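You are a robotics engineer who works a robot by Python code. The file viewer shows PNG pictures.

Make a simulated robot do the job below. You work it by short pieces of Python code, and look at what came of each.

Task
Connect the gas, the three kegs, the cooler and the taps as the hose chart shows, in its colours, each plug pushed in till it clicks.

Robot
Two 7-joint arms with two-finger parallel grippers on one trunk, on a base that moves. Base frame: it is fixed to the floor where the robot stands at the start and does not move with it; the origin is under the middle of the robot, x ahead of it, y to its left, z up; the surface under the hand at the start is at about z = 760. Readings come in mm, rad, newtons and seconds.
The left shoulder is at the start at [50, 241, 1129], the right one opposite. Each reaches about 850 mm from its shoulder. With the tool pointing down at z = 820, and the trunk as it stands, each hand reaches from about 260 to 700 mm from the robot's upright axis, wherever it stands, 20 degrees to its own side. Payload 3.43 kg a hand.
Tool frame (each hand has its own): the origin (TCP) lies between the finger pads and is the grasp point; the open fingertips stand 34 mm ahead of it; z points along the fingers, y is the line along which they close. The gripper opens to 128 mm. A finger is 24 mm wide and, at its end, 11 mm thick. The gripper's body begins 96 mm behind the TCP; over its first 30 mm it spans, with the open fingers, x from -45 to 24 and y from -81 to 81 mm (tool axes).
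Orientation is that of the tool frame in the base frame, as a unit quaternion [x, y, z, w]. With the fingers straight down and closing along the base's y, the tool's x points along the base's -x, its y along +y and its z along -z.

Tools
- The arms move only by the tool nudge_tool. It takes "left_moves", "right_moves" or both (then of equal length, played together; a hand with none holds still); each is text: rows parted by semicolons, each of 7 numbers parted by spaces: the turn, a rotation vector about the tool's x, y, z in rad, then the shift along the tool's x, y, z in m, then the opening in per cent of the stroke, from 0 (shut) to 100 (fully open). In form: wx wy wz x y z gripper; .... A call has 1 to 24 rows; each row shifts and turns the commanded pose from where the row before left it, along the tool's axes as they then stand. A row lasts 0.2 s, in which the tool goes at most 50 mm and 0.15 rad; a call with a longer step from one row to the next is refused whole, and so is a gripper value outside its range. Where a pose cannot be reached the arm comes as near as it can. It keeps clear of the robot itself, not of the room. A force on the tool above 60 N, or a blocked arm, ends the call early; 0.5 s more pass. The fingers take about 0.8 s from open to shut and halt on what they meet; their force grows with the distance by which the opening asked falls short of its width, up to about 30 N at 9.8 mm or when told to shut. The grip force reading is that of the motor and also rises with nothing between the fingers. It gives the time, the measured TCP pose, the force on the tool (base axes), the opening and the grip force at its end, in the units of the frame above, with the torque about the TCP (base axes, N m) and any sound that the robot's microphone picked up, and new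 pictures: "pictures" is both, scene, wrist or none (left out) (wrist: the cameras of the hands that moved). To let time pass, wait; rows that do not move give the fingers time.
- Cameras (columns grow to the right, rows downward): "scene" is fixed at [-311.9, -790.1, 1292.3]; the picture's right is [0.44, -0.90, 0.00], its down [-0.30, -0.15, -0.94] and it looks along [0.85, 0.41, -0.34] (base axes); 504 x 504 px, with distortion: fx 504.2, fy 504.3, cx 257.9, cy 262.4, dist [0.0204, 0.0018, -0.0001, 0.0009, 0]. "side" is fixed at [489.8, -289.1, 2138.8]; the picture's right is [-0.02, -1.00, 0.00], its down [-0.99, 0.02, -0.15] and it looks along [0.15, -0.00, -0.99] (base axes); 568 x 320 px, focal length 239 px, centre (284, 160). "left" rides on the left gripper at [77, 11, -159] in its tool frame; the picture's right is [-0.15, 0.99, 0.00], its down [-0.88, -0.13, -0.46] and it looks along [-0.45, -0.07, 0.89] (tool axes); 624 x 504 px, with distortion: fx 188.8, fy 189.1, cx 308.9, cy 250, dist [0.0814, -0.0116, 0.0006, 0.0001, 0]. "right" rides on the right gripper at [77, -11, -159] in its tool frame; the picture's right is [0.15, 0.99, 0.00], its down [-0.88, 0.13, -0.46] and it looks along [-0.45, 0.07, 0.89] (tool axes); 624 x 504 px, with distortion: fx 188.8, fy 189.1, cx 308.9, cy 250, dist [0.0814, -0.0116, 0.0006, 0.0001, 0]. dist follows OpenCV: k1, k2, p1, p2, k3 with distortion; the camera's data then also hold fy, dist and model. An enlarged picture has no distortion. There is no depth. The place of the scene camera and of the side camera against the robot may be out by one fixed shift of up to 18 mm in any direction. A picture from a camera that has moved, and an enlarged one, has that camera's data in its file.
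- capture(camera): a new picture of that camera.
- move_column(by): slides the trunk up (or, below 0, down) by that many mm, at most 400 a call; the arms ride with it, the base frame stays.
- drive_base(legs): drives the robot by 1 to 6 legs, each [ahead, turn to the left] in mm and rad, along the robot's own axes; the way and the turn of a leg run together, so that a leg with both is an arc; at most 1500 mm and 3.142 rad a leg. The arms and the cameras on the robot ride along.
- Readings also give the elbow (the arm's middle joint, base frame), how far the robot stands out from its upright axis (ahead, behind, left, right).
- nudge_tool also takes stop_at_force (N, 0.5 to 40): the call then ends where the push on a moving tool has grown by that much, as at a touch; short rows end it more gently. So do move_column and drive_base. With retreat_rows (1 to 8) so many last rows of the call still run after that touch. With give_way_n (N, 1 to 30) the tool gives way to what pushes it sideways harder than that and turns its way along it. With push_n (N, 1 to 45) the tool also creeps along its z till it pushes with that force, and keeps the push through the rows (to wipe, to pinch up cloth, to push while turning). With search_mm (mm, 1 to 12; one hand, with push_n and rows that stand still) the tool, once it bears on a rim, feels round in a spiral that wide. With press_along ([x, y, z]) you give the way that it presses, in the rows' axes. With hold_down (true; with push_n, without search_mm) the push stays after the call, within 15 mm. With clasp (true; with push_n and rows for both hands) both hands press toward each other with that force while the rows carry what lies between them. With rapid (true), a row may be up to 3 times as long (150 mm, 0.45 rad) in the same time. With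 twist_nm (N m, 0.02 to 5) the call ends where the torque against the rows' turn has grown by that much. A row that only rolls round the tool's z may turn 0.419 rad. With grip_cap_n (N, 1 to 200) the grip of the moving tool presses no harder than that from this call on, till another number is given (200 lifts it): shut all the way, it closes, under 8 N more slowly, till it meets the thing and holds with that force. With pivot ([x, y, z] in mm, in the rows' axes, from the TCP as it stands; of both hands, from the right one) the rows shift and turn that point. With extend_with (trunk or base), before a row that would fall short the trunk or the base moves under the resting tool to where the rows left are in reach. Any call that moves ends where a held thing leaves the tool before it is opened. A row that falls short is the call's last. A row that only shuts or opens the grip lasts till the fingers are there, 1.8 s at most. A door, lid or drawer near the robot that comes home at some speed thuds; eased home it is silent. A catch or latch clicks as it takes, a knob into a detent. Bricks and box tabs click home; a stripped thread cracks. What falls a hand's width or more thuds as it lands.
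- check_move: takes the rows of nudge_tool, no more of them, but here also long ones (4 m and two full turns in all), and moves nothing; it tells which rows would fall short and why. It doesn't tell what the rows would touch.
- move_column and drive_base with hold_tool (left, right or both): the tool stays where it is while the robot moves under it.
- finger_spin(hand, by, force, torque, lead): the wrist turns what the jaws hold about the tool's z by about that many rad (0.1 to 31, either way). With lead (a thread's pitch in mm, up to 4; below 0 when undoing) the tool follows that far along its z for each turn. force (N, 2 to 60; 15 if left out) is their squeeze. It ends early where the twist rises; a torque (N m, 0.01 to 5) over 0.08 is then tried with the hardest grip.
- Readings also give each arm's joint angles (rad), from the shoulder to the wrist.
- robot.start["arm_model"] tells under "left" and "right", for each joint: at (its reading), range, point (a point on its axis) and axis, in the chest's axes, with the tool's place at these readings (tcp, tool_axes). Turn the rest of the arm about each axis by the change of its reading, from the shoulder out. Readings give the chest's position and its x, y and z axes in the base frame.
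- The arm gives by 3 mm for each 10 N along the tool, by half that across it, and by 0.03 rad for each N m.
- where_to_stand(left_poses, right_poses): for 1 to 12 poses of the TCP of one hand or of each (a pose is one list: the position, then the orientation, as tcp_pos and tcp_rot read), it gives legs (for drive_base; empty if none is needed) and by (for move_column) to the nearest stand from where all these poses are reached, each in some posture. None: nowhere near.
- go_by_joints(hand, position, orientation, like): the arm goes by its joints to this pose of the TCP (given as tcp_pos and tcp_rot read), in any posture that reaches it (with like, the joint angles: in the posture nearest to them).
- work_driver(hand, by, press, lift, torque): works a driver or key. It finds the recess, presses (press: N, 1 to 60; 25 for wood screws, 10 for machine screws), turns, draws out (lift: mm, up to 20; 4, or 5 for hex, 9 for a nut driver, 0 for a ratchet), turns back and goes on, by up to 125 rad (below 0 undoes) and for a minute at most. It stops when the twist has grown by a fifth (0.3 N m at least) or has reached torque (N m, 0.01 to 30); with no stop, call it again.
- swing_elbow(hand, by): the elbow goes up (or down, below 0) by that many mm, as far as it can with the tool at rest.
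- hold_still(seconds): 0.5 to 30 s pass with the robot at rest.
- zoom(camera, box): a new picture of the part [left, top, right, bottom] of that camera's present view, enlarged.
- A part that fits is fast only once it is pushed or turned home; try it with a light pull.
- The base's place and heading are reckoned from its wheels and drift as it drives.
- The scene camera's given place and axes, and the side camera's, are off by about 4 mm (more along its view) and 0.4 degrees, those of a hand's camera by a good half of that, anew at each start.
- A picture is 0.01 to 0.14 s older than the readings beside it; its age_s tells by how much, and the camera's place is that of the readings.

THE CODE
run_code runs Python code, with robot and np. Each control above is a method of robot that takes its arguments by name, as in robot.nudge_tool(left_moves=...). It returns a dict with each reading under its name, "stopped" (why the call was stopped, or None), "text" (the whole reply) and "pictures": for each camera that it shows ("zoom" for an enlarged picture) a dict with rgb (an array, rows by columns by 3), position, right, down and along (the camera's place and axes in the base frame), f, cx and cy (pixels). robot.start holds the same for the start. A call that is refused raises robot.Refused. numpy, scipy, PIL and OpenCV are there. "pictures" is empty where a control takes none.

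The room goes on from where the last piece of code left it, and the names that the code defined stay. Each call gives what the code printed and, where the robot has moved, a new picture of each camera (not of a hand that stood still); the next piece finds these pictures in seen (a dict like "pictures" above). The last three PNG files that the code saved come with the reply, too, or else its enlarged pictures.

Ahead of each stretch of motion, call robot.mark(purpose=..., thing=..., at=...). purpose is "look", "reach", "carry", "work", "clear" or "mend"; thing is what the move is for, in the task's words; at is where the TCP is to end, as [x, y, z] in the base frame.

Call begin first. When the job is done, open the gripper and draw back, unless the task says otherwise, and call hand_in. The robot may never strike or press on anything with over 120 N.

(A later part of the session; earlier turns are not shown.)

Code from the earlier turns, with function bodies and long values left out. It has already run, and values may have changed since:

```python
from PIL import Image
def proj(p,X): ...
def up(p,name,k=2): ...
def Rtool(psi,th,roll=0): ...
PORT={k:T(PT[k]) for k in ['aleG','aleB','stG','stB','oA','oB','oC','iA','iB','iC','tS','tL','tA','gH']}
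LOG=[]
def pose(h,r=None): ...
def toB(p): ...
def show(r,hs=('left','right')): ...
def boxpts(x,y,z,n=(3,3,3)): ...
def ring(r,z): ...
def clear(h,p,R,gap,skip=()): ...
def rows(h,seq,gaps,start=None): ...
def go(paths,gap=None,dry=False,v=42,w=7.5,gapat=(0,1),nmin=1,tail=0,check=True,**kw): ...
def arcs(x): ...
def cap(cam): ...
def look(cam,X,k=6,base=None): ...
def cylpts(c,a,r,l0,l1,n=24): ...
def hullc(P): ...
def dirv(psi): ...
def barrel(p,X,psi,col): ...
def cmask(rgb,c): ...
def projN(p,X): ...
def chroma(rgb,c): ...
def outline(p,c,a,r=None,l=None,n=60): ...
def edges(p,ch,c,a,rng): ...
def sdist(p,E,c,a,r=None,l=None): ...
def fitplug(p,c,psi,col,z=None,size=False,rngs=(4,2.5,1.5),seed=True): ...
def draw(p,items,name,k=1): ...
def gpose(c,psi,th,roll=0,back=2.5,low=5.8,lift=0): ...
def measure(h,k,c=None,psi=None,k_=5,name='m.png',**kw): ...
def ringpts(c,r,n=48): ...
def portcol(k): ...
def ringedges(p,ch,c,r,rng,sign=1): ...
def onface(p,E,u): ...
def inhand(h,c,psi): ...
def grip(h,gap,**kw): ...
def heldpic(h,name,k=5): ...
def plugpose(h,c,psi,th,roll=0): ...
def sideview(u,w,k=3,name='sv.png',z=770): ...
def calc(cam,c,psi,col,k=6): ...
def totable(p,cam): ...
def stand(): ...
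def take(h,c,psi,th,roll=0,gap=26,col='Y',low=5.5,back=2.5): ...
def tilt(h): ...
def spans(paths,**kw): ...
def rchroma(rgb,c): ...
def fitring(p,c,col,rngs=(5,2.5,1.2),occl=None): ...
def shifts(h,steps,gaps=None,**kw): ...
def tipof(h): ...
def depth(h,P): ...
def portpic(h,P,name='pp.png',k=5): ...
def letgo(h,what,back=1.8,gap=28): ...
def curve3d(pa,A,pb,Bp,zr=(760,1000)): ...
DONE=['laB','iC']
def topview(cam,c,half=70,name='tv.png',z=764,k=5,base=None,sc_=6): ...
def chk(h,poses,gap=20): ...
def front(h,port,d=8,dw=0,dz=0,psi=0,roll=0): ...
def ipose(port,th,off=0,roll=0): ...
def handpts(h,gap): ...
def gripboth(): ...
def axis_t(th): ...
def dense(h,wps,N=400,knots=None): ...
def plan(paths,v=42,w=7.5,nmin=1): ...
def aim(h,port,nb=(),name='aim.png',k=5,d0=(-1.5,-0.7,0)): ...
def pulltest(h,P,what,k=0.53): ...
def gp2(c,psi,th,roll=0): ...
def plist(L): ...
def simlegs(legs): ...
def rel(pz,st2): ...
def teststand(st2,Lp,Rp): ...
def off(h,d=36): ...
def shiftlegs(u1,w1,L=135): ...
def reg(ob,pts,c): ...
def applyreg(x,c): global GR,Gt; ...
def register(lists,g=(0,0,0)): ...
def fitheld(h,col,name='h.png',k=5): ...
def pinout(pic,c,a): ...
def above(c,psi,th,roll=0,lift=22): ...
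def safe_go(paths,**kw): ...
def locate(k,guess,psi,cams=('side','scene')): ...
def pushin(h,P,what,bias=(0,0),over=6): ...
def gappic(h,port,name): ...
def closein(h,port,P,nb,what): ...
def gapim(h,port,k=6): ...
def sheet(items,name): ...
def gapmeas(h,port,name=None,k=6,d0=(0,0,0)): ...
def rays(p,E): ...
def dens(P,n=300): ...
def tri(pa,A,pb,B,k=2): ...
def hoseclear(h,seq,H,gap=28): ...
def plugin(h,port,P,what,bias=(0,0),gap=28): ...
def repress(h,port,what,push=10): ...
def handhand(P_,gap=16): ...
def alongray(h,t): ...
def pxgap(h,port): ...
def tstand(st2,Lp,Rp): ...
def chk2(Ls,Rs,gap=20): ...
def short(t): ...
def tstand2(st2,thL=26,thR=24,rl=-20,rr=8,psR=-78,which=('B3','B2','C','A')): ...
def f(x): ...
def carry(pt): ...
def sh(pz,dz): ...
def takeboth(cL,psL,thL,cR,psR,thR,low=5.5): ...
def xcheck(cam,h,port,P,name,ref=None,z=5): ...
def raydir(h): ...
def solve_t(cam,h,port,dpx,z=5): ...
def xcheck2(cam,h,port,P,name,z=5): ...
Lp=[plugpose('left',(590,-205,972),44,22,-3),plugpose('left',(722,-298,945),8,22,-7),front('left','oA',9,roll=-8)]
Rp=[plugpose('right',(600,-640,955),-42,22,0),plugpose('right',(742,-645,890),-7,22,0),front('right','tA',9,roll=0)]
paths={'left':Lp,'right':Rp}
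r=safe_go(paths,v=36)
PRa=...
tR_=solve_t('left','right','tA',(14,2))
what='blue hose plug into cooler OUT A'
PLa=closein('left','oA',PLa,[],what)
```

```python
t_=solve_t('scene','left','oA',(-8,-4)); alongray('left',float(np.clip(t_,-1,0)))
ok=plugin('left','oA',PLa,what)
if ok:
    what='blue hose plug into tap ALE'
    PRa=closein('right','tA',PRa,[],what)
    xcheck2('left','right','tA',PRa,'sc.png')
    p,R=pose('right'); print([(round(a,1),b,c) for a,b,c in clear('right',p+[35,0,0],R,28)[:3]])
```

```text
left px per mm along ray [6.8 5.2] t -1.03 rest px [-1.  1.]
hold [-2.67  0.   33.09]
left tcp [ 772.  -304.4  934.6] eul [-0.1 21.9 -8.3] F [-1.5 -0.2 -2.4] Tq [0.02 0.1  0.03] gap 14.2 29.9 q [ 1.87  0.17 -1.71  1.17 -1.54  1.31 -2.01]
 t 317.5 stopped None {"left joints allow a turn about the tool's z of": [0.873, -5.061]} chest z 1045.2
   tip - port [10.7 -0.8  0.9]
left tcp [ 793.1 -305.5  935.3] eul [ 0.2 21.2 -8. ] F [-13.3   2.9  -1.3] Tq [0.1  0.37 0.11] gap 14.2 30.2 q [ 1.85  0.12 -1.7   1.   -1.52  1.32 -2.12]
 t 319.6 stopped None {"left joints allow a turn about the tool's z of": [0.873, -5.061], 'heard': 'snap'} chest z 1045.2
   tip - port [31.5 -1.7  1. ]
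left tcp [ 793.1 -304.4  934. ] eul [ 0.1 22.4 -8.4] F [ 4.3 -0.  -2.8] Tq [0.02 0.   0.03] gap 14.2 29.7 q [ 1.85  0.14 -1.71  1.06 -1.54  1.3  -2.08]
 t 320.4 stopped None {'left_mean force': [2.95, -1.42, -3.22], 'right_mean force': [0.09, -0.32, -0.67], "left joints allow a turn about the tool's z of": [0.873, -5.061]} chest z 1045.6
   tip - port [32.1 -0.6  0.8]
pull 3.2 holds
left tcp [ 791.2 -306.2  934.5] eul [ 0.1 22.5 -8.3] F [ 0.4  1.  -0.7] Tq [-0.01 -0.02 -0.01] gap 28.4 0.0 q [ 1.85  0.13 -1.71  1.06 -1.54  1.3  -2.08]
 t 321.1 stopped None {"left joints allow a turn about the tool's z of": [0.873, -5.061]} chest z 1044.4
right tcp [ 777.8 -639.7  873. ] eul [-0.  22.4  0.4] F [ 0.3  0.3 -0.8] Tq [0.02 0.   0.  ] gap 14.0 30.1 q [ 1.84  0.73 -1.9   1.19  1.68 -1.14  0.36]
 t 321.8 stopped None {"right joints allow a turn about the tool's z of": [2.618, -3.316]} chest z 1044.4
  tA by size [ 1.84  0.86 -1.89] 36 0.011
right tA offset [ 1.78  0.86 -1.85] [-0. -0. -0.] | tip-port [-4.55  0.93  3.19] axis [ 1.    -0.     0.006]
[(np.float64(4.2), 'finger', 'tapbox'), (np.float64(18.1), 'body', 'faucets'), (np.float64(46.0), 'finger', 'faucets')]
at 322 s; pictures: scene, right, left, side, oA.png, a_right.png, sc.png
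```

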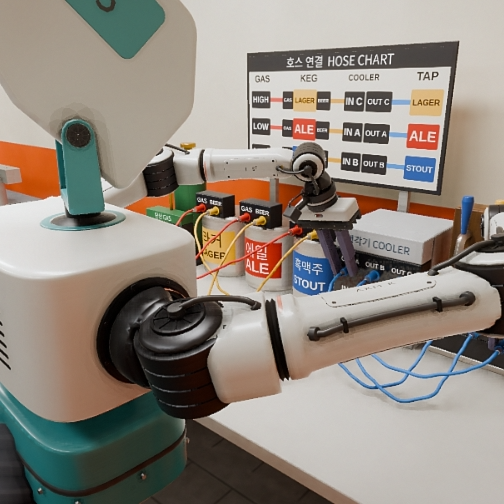

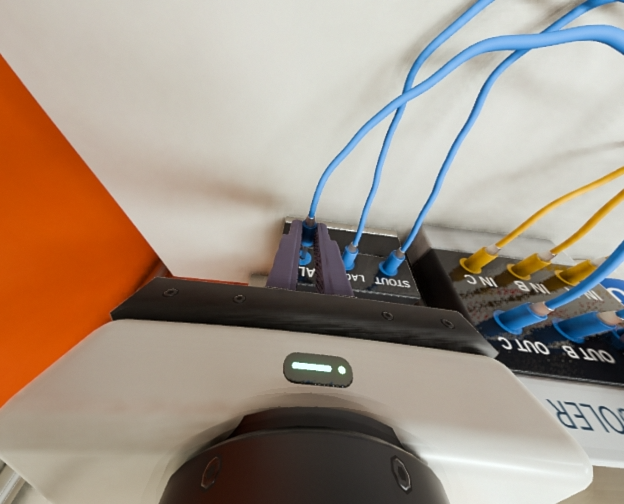

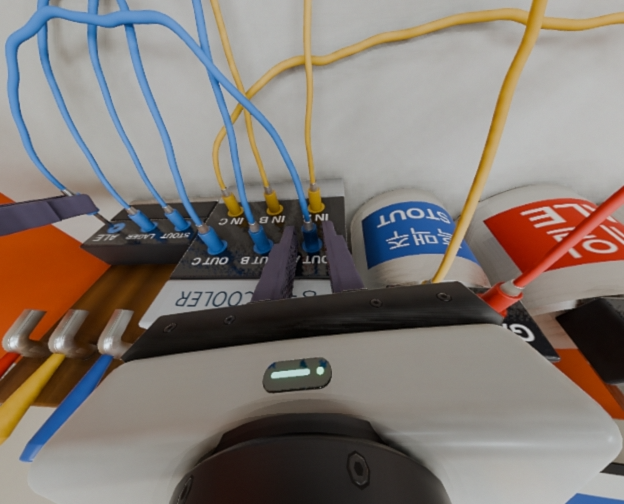

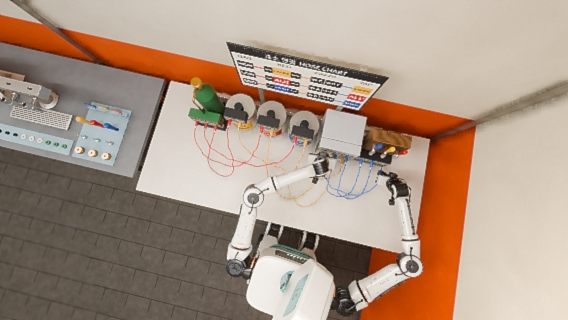

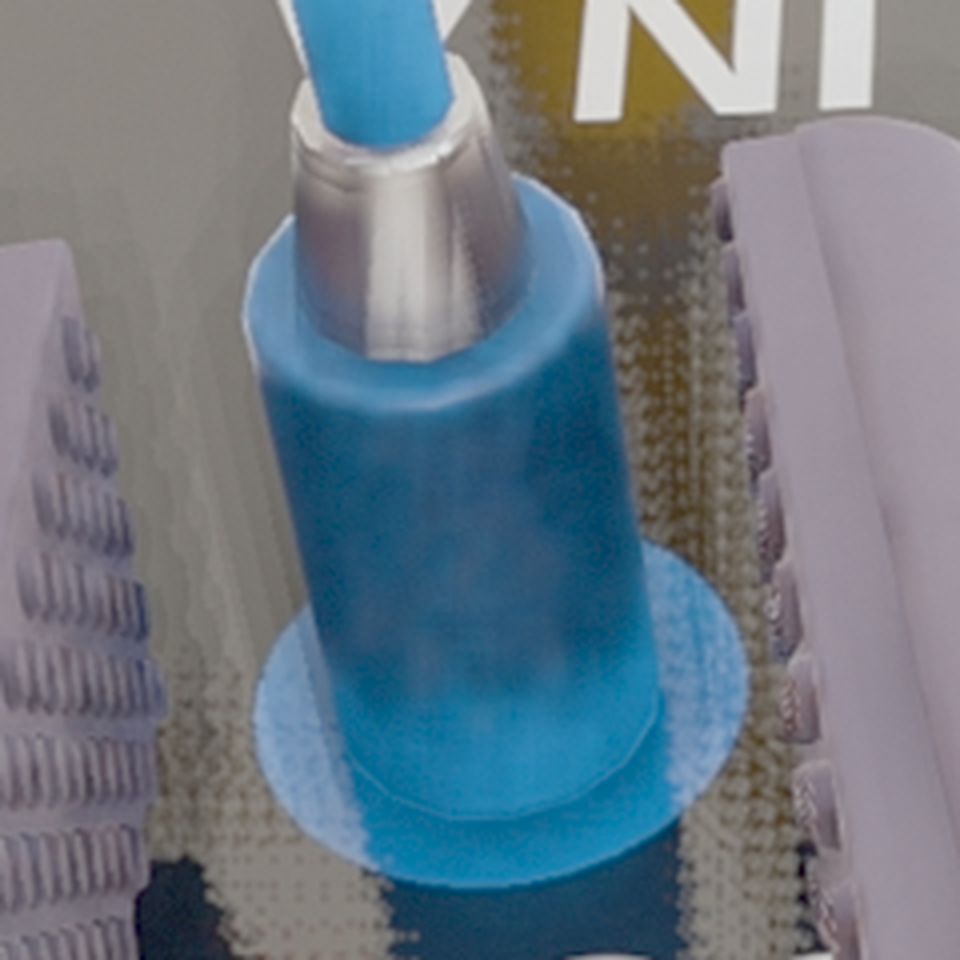

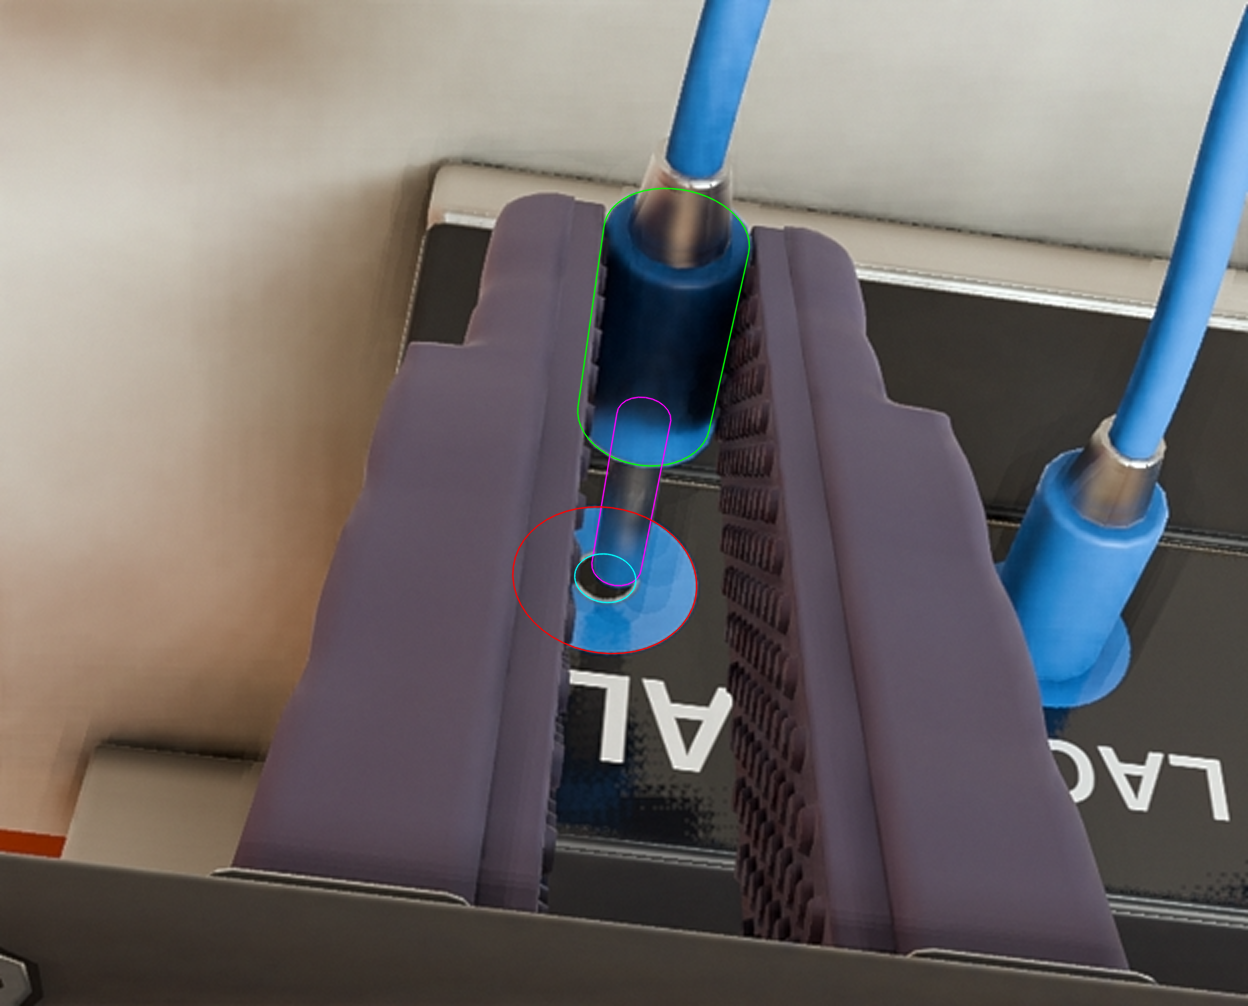

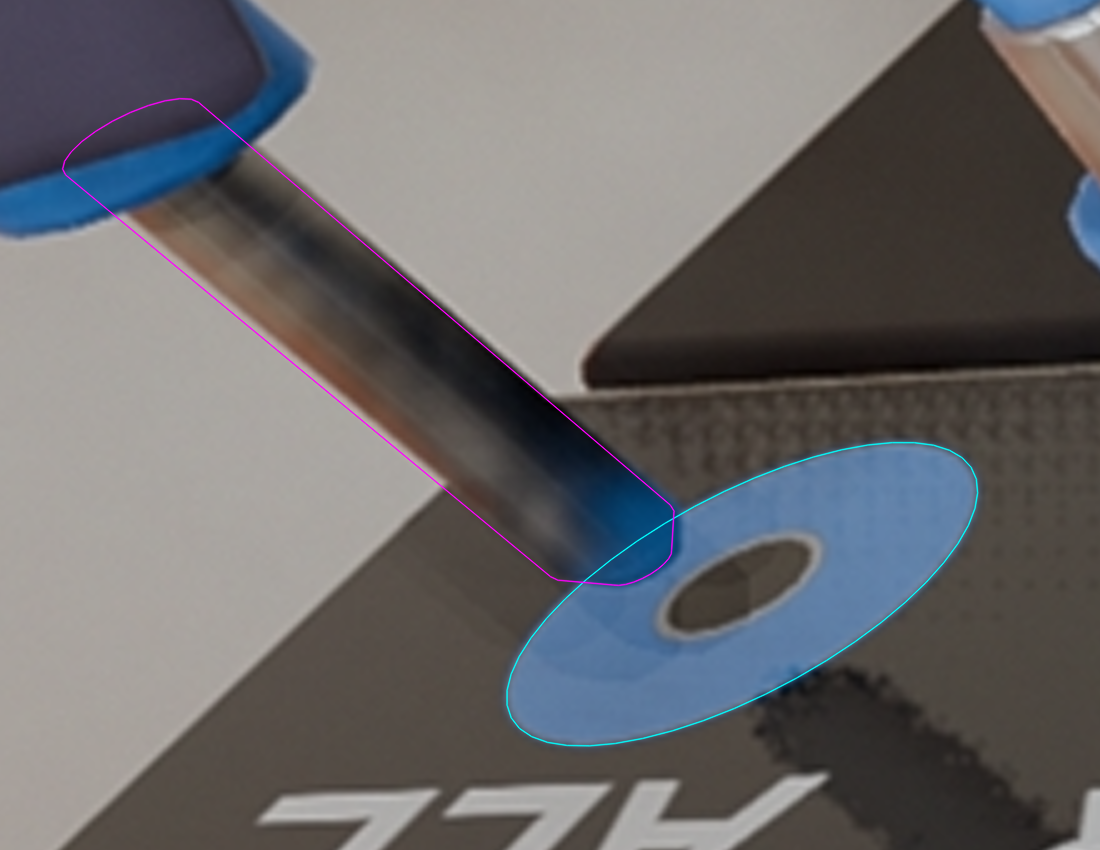

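```python
alongray('right',0.4)
PRa=closein('right','tA',PRa,[],what)
d=tipof('right')-PRa
if np.hypot(d[1],d[2])<2.3:
    ok=plugin('right','tA',PRa,what)
else: xcheck2('left','right','tA',PRa,'sc.png')
print(DONE,len(DONE))
```

```text
hold [-2.8   0.   37.19]
right tcp [ 778.7 -641.3  870.6] eul [-0.  22.4  0.4] F [0.7 0.8 0.3] Tq [-0.05 -0.02 -0.04] gap 14.0 30.1 q [ 1.83  0.73 -1.9   1.18  1.68 -1.14  0.35]
 t 322.7 stopped None {"right joints allow a turn about the tool's z of": [2.618, -3.316]} chest z 1044.4
  tA by size [ 1.51  0.61 -0.8 ] 41 0.006
right tA offset [ 1.25  0.58 -0.61] [-0.  0.  0.] | tip-port [-2.83 -0.35 -0.68] axis [ 1.    -0.     0.007]
right tcp [ 793.1 -641.5  870.8] eul [-0.1 22.   0.2] F [-0.7 -1.5 -0.8] Tq [-0.05  0.05 -0.08] gap 14.3 29.8 q [ 1.81  0.68 -1.88  1.09  1.7  -1.15  0.31]
 t 324.2 stopped None {"right joints allow a turn about the tool's z of": [2.618, -3.316]} chest z 1044.4
   tip - port [11.4 -0.8 -0.8]
right tcp [ 813.3 -641.7  871. ] eul [-0.1 21.1  0.4] F [-16.4  -1.    1.3] Tq [-0.01  0.4  -0.01] gap 14.3 29.7 q [ 1.77  0.57 -1.85  0.89  1.73 -1.19  0.22]
 t 326.2 stopped None {"right joints allow a turn about the tool's z of": [2.793, -3.142], 'heard': 'snap'} chest z 1043.9
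   tip - port [31.  -0.9 -1.6]
right tcp [ 810.8 -640.8  870. ] eul [-0.3 22.8  0. ] F [ 8.  -3.1 -2.8] Tq [-0.1  -0.11 -0.15] gap 14.3 29.1 q [ 1.79  0.61 -1.89  0.98  1.73 -1.13  0.26]
 t 327.2 stopped None {'left_mean force': [0.04, -0.44, -0.07], 'right_mean force': [6.09, -4.07, -2.34], "right joints allow a turn about the tool's z of": [2.793, -3.142]} chest z 1045.7
   tip - port [29.5 -0.4 -0.9]
pull 6.9 holds
right tcp [ 812.7 -639.4  871. ] eul [ 0.1 22.2  0.3] F [ 0.   0.  -0.4] Tq [ 0.01 -0.02 -0.02] gap 28.3 0.0 q [ 1.79  0.6  -1.88  0.95  1.74 -1.15  0.24]
 t 328.1 stopped None {"right joints allow a turn about the tool's z of": [2.793, -3.142]} chest z 1045.3
['laB', 'iC', 'stB', 'iB', 'aleB', 'iA', 'stG', 'gM', 'gL', 'aleG', 'gH', 'laG', 'oB', 'tS', 'oC', 'tL', 'oA', 'tA'] 18
at 328 s; pictures: scene, right, side, a_right.png, tA.png
```

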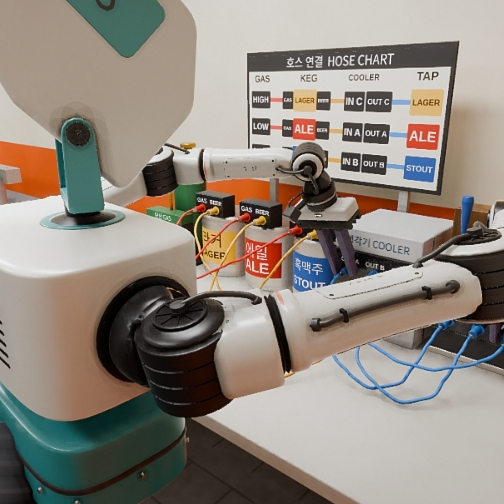

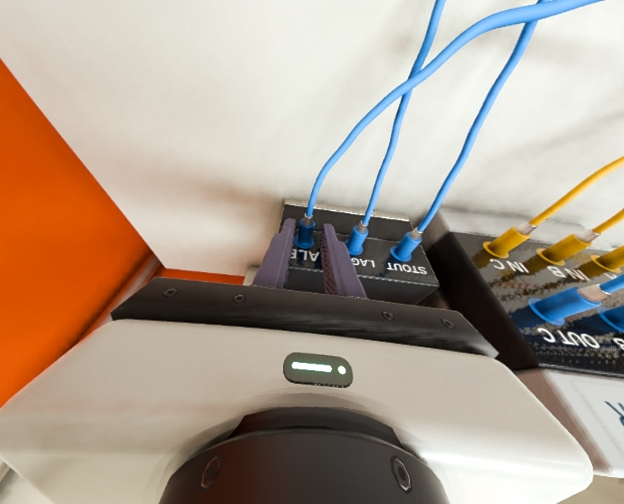

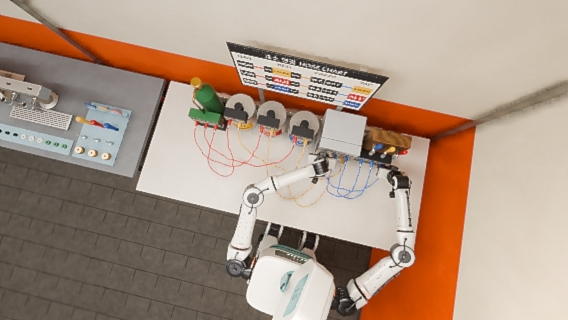

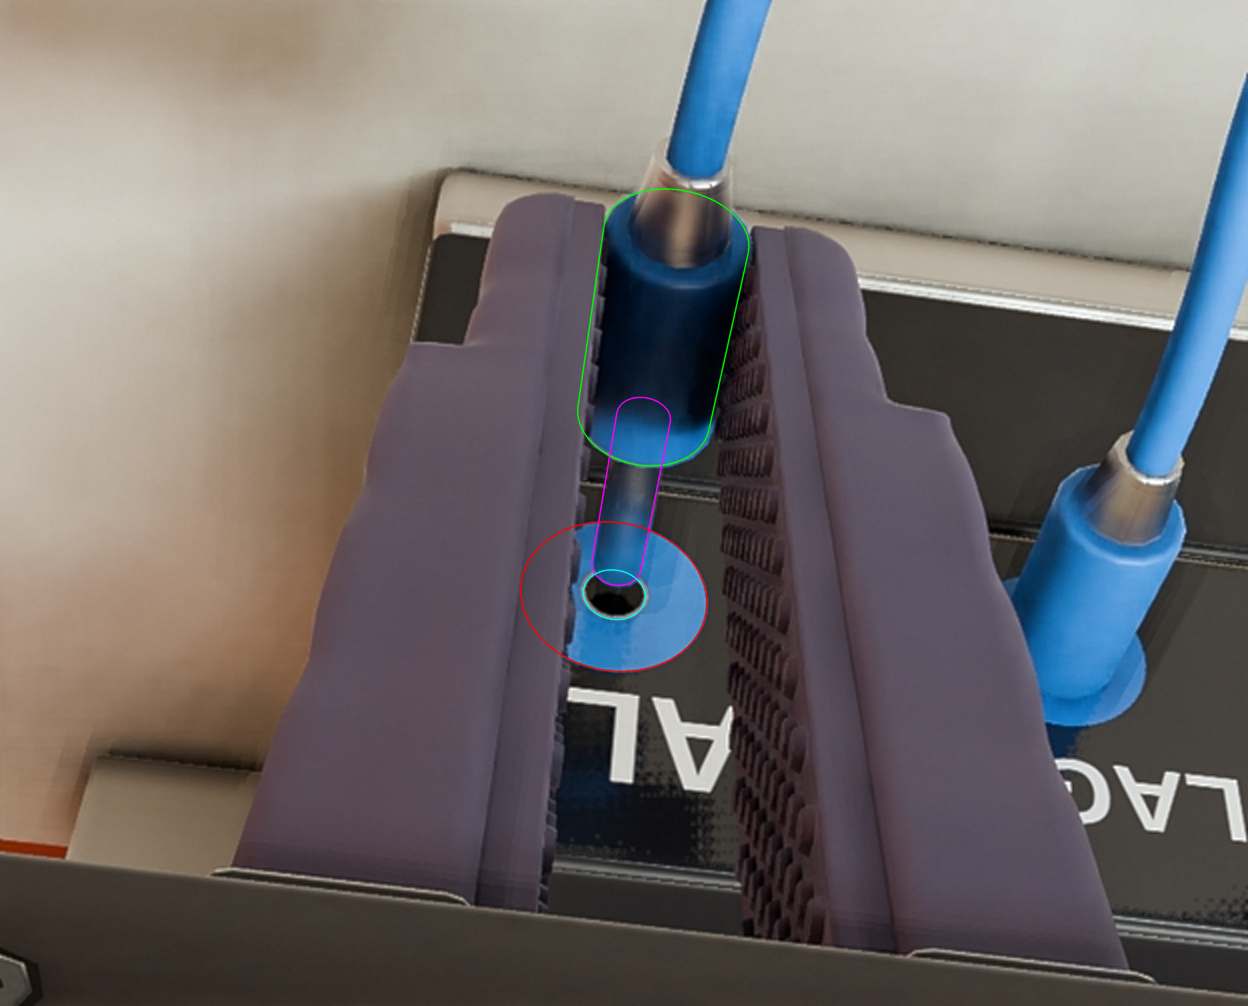

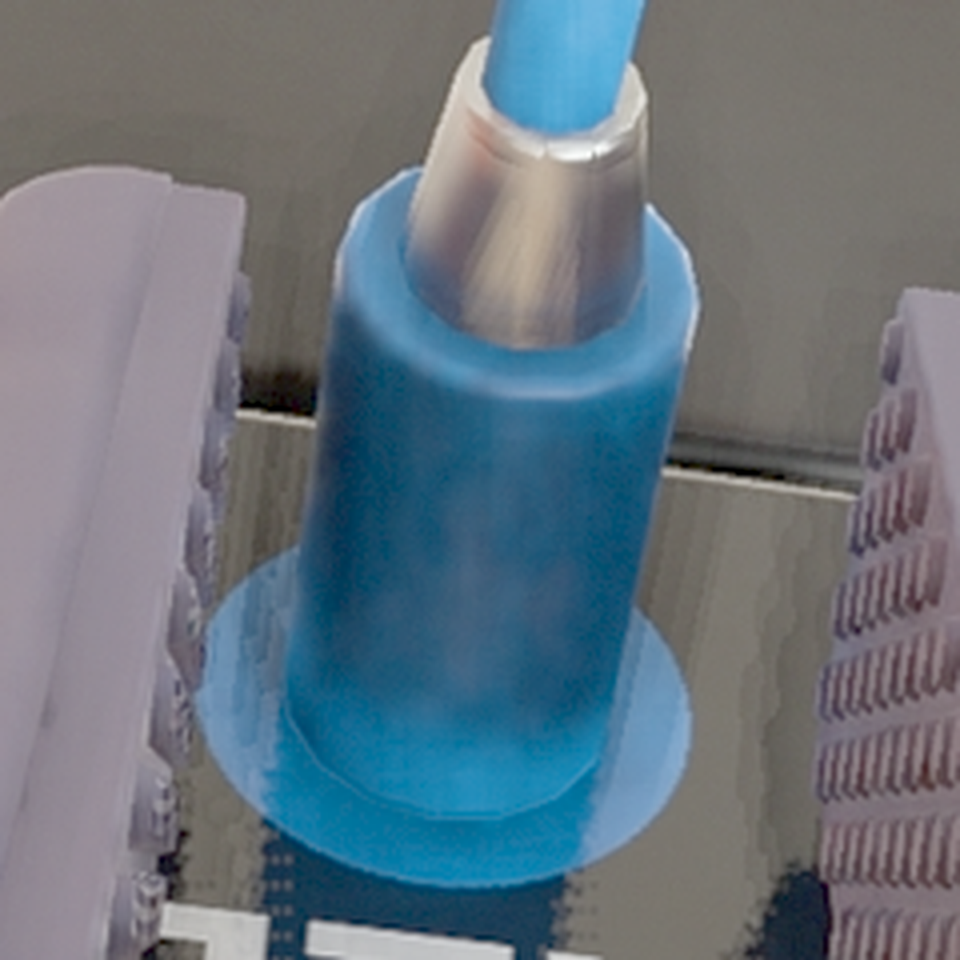

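```python
Lp=[off('left',40),(np.array([700,-250,1000.]),Rtool(5,22,-4)),(np.array([590,-110,1010.]),Rtool(12,22,0))]
Rp=[off('right',40),(np.array([715,-620,950.]),Rtool(-2,22,0)),(np.array([590,-560,990.]),Rtool(-5,22,0))]
robot.mark(purpose='clear',thing='hoses, all connected',at=toB(Rp[-1][0]))
r=safe_go({'left':Lp,'right':Rp},gap={'left':60,'right':60},gapat=(0.4,1))
print([ (e['time_s'],e['heard']) for e in LOG if e.get('heard')])
up(look('side',np.array([760,-130,850.]),1.9),'s1.png',2)
up(look('scene',np.array([1020,-100,1130.]),2.4),'s2.png',2)
```

```text
left 9 rows; least clearance 13.6 ('finger', 'cooler', 0) lowest fingertip 913.5
right 9 rows; least clearance 11.1 ('finger', 'tapbox', 0) lowest fingertip 851.4
check: every row is in reach
left 9 rows; least clearance 13.6 ('finger', 'cooler', 0) lowest fingertip 913.5
right 9 rows; least clearance 11.1 ('finger', 'tapbox', 0) lowest fingertip 851.4
left tcp [ 590.4 -109.5 1010.3] eul [11.7 21.9 -0.1] F [-0.2 -0.3 -0.2] Tq [0.02 0.01 0.01] gap 60.2 0.0 q [ 2.2   0.78 -1.63  2.06 -1.39  1.7  -1.59]
right tcp [ 589.  -562.5  990.4] eul [-4.9 22.1 -0.1] F [-0.3 -0.1  0.1] Tq [-0.01 -0.02  0.  ] gap 60.3 0.1 q [ 2.27  1.01 -1.85  2.    1.72 -1.49  0.96]
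 t 330.4 stopped None {"left joints allow a turn about the tool's z of": [1.396, -4.887], "right joints allow a turn about the tool's z of": [2.094, -3.84]} chest z 1044.9
[(38.2, 'snap'), (44.5, 'snap'), (66.4, 'snap'), (71.9, 'snap'), (107.9, 'snap'), (113.6, 'snap'), (158.7, 'snap'), (162.4, 'pop'), (170.5, 'snap'), (193.6, 'snap'), (199.8, 'snap'), (226.5, 'snap'), (232.9, 'snap'), (264.3, 'snap'), (270.5, 'snap'), (295.0, 'snap'), (301.5, 'snap'), (319.6, 'snap'), (326.2, 'snap')]
at 330 s; pictures: scene, right, left, side, s1.png, s2.png
```

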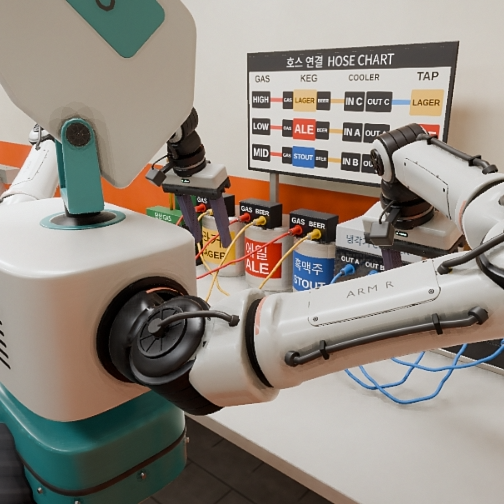

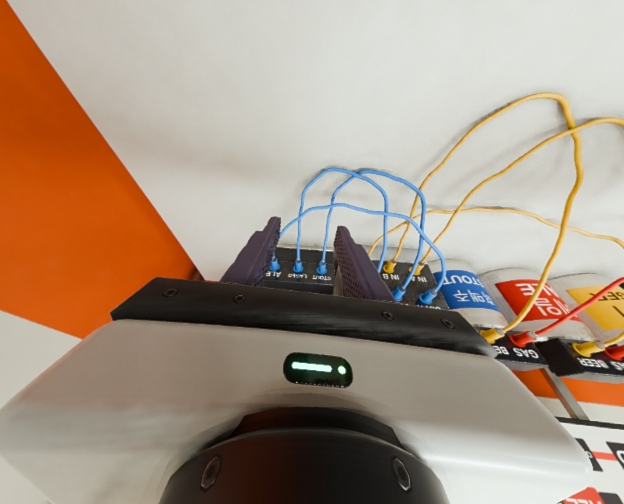

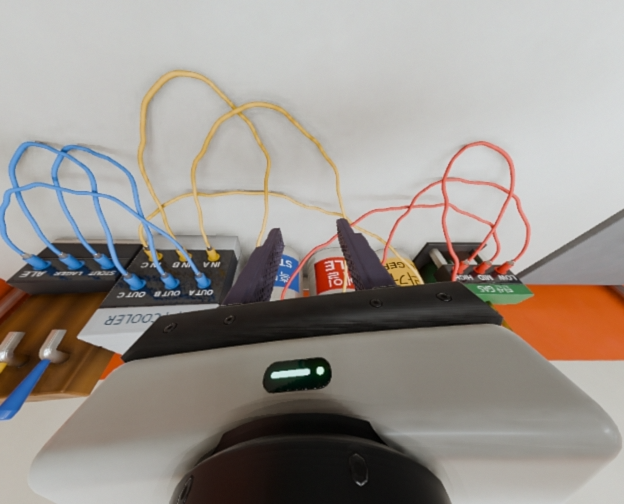

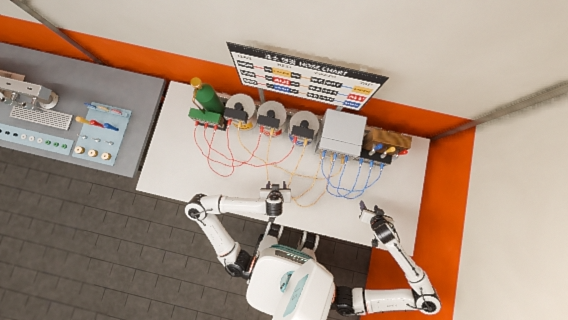

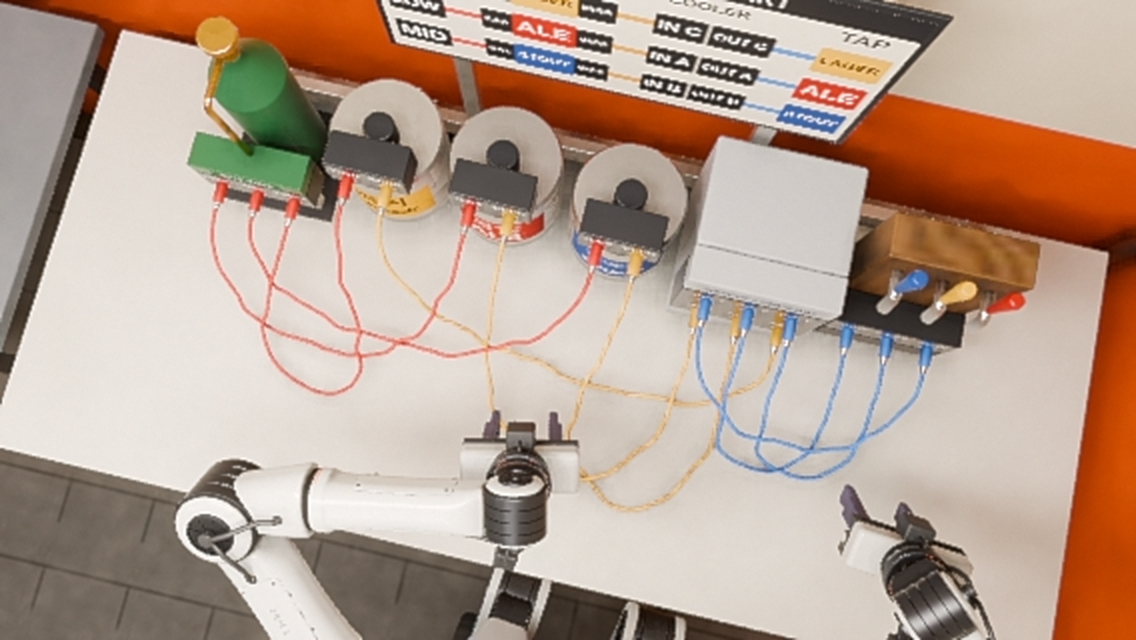

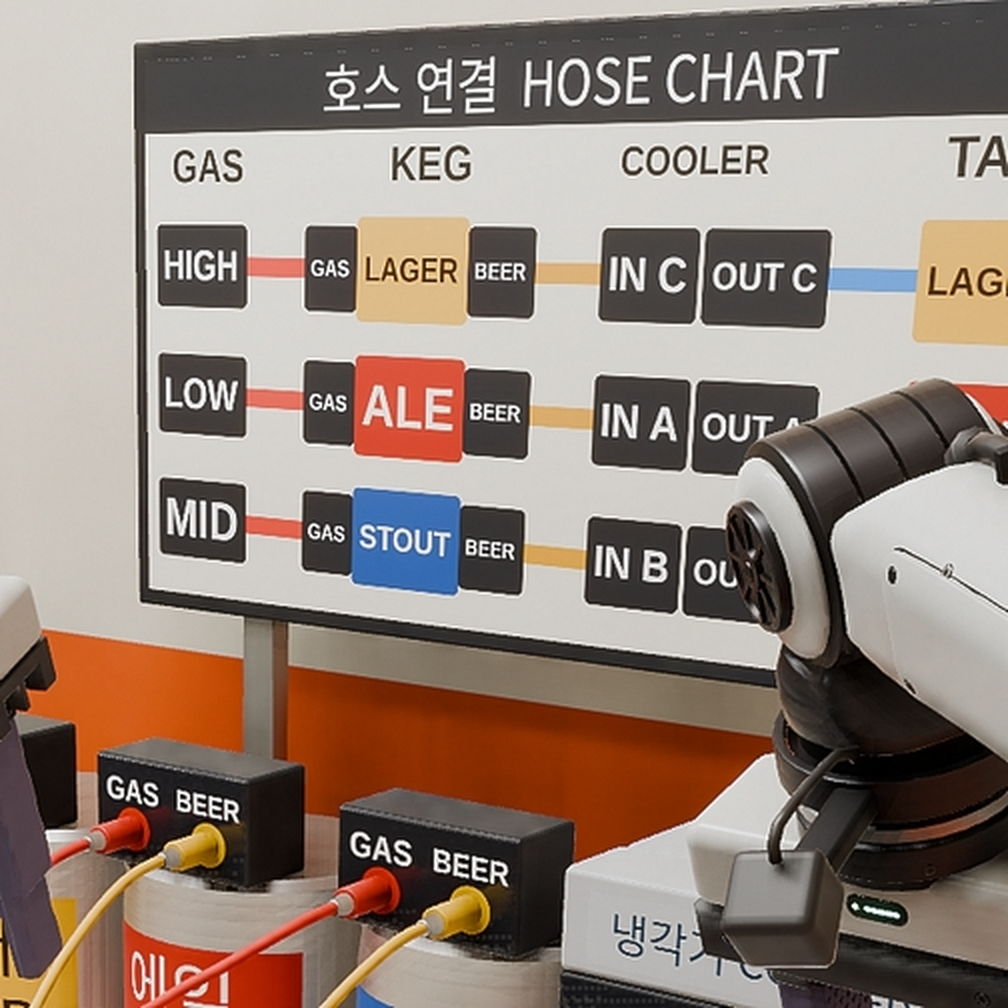

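```python
from PIL import ImageDraw
def tile(cam,port,half=30):
    pic=look(cam,PORT[port]-[10,0,0],6); im=np.asarray(pic['rgb']); u,v=proj(pic,PORT[port]-[10,0,0])
    s=np.linalg.norm(projN(pic,[PORT[port],PORT[port]+[0,0,1],PORT[port]+[1,0,0]])[1:]-projN(pic,[PORT[port]]),axis=1).max()*half
    T=Image.fromarray(im).crop((int(u-s),int(v-s),int(u+s),int(v+s))).resize((440,440),Image.LANCZOS); ImageDraw.Draw(T).text((5,5),port+' '+cam,fill=(0,255,0)); return T
def grid(items,name):
    W=Image.new('RGB',(1320,440*((len(items)+2)//3)))
    for i,it in enumerate(items):
        try: W.paste(tile(*it),(440*(i%3),440*(i//3)))
        except Exception as e: print(it,e)
    W.save(name)
grid([('left','gH'),('left','gM'),('left','gL'),('scene','laG'),('scene','laB'),('scene','aleG')],'c1.png')
grid([('scene','aleB'),('scene','stG'),('scene','stB'),('left','iA'),('left','iB'),('left','iC')],'c2.png')
grid([('left','oA'),('left','oB'),('left','oC'),('left','tS'),('left','tL'),('left','tA')],'c3.png')
```

```text
at 330 s; pictures: c1.png, c2.png, c3.png
```

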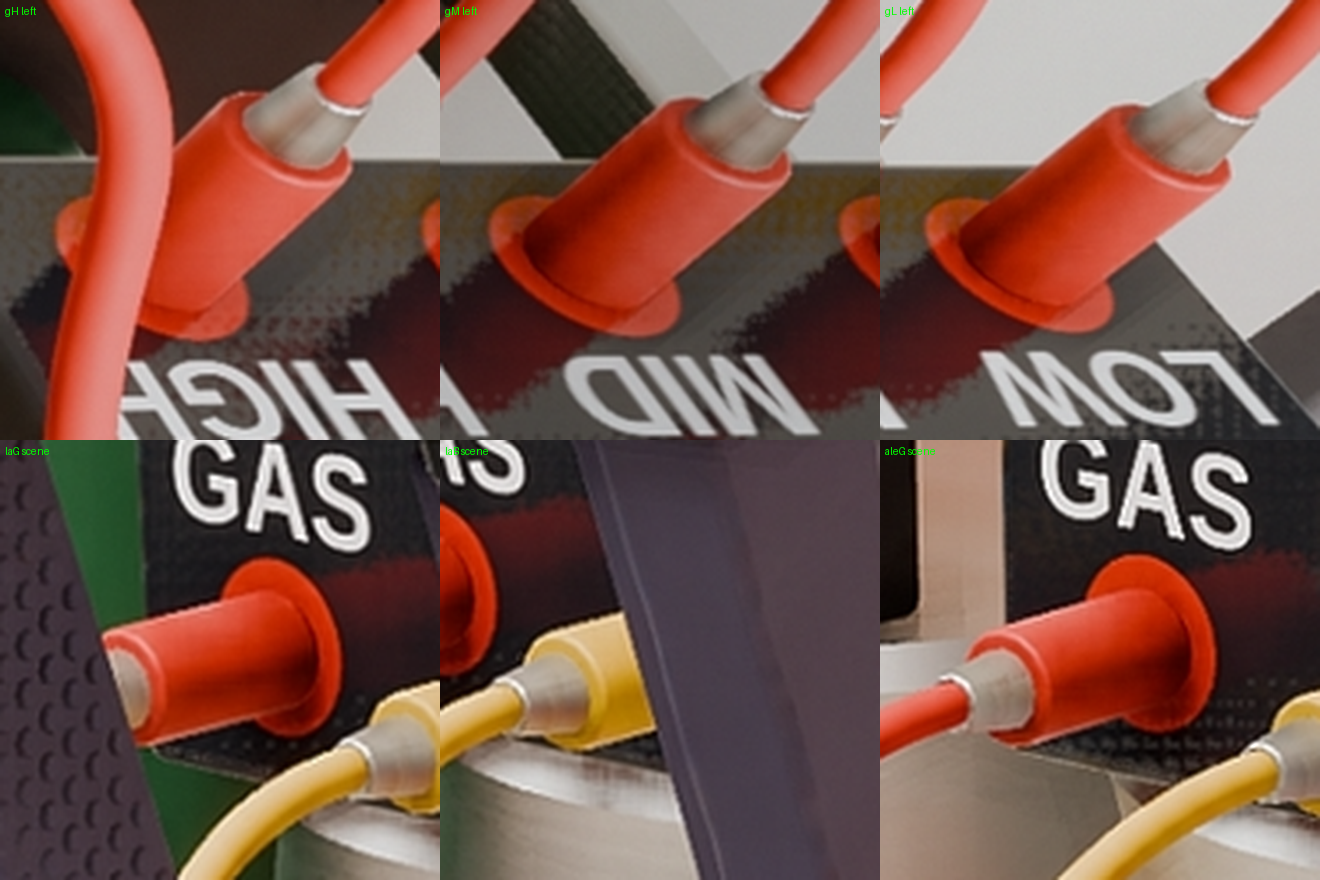

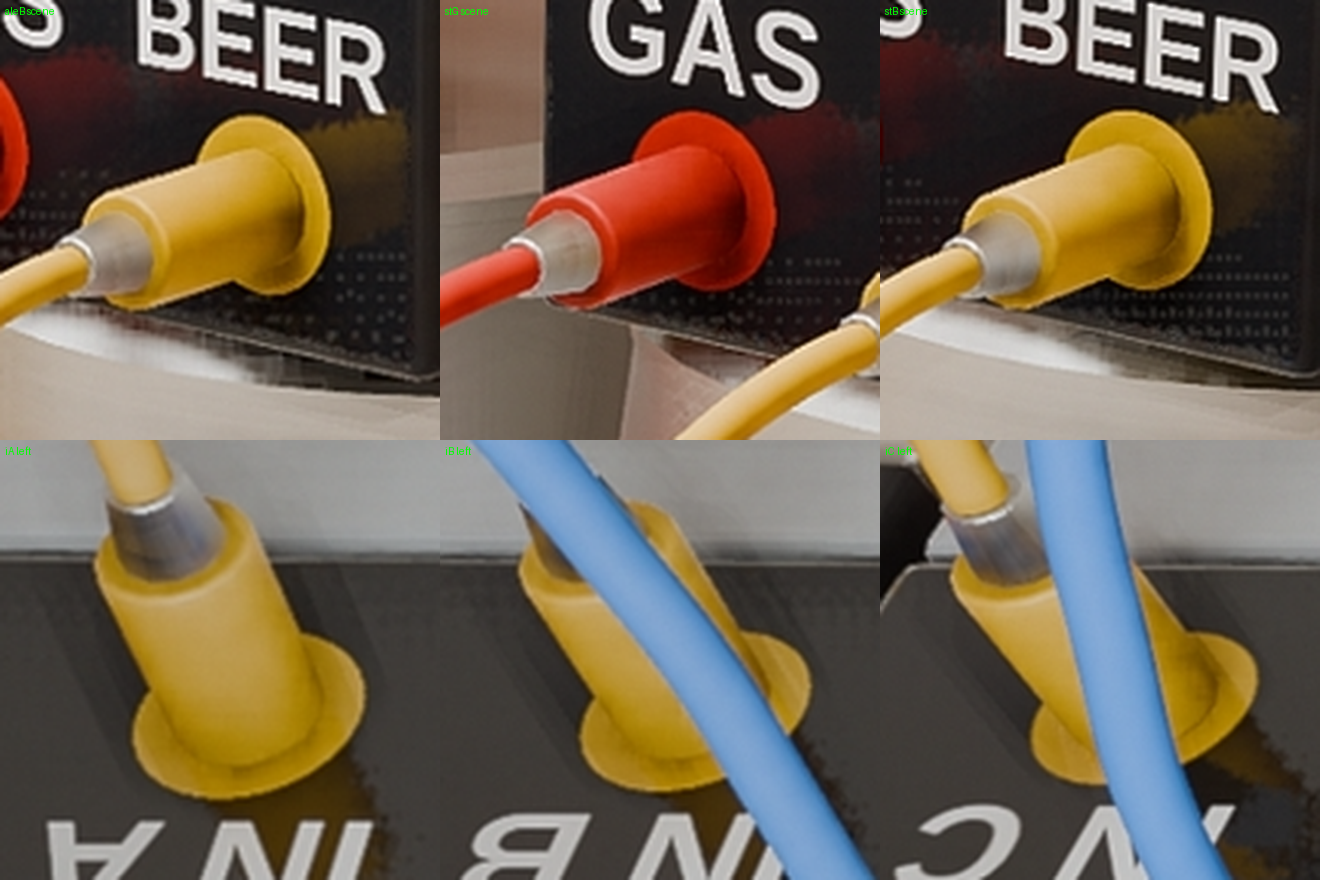

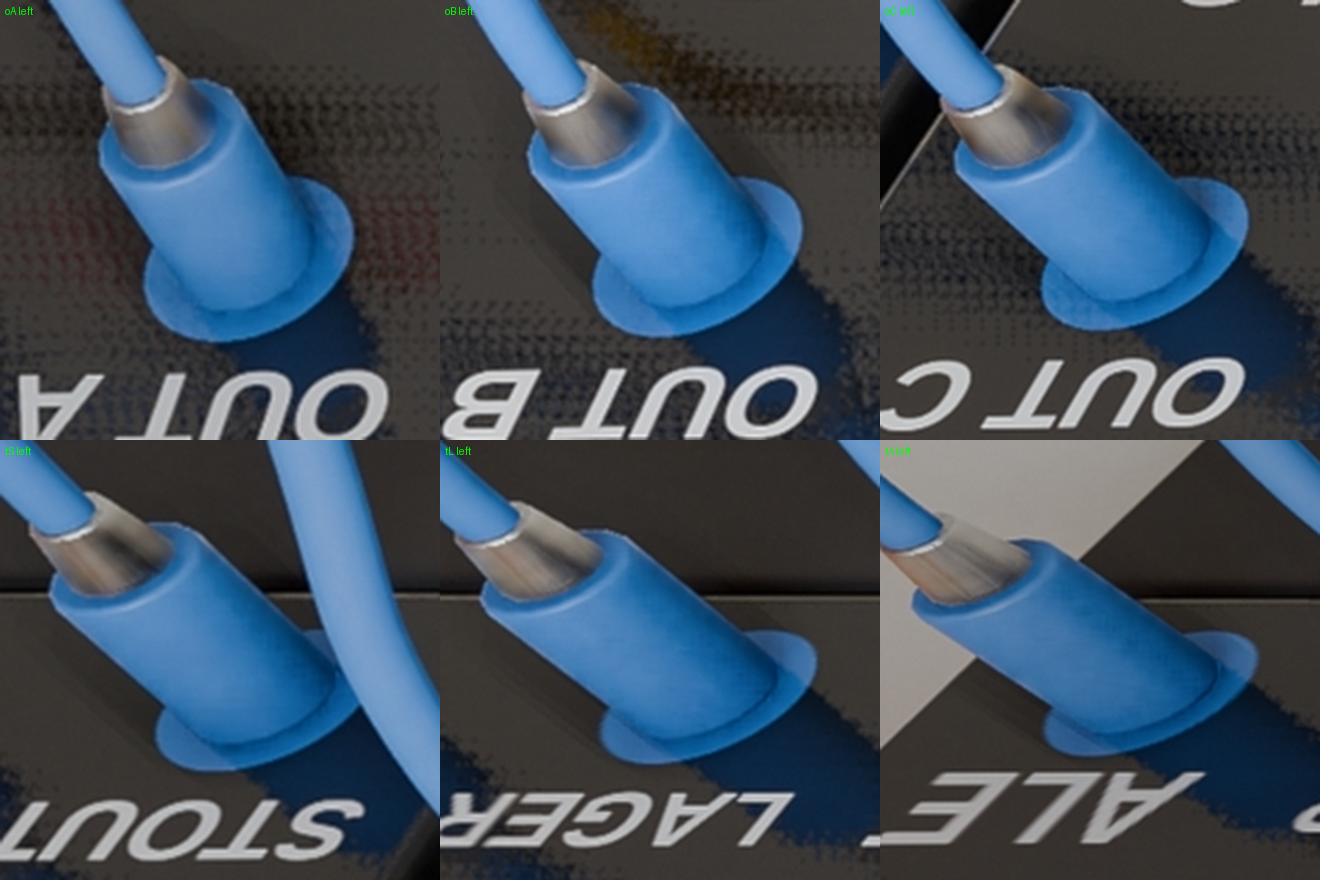

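```python
grid([('right','laB'),('right','aleB'),('right','stB'),('side','laB'),('side','aleB'),('side','stB')],'c1.png')
```

```text
at 330 s; pictures: c1.png
```

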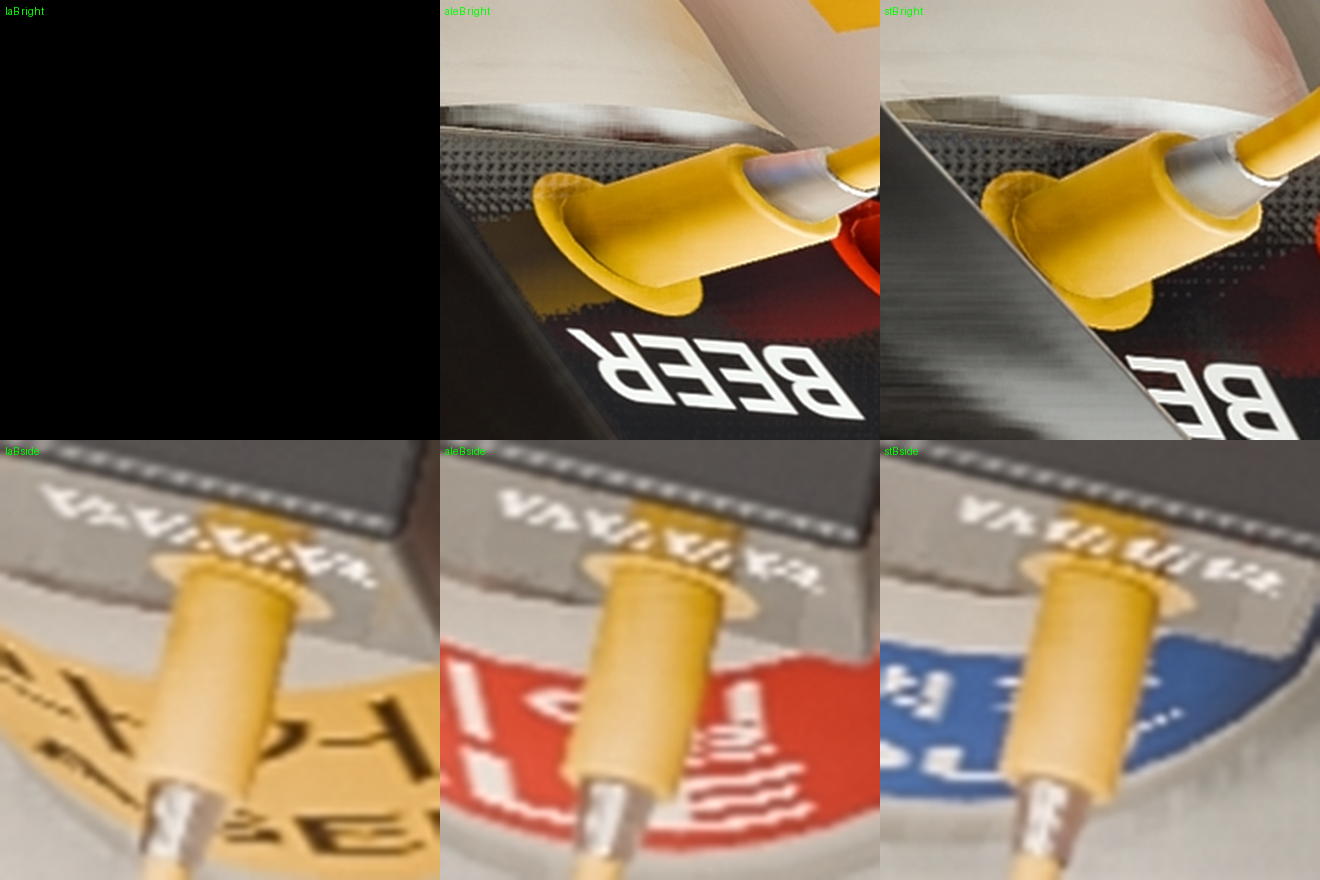

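Request:
hand_in()

```text
Handed in.
```

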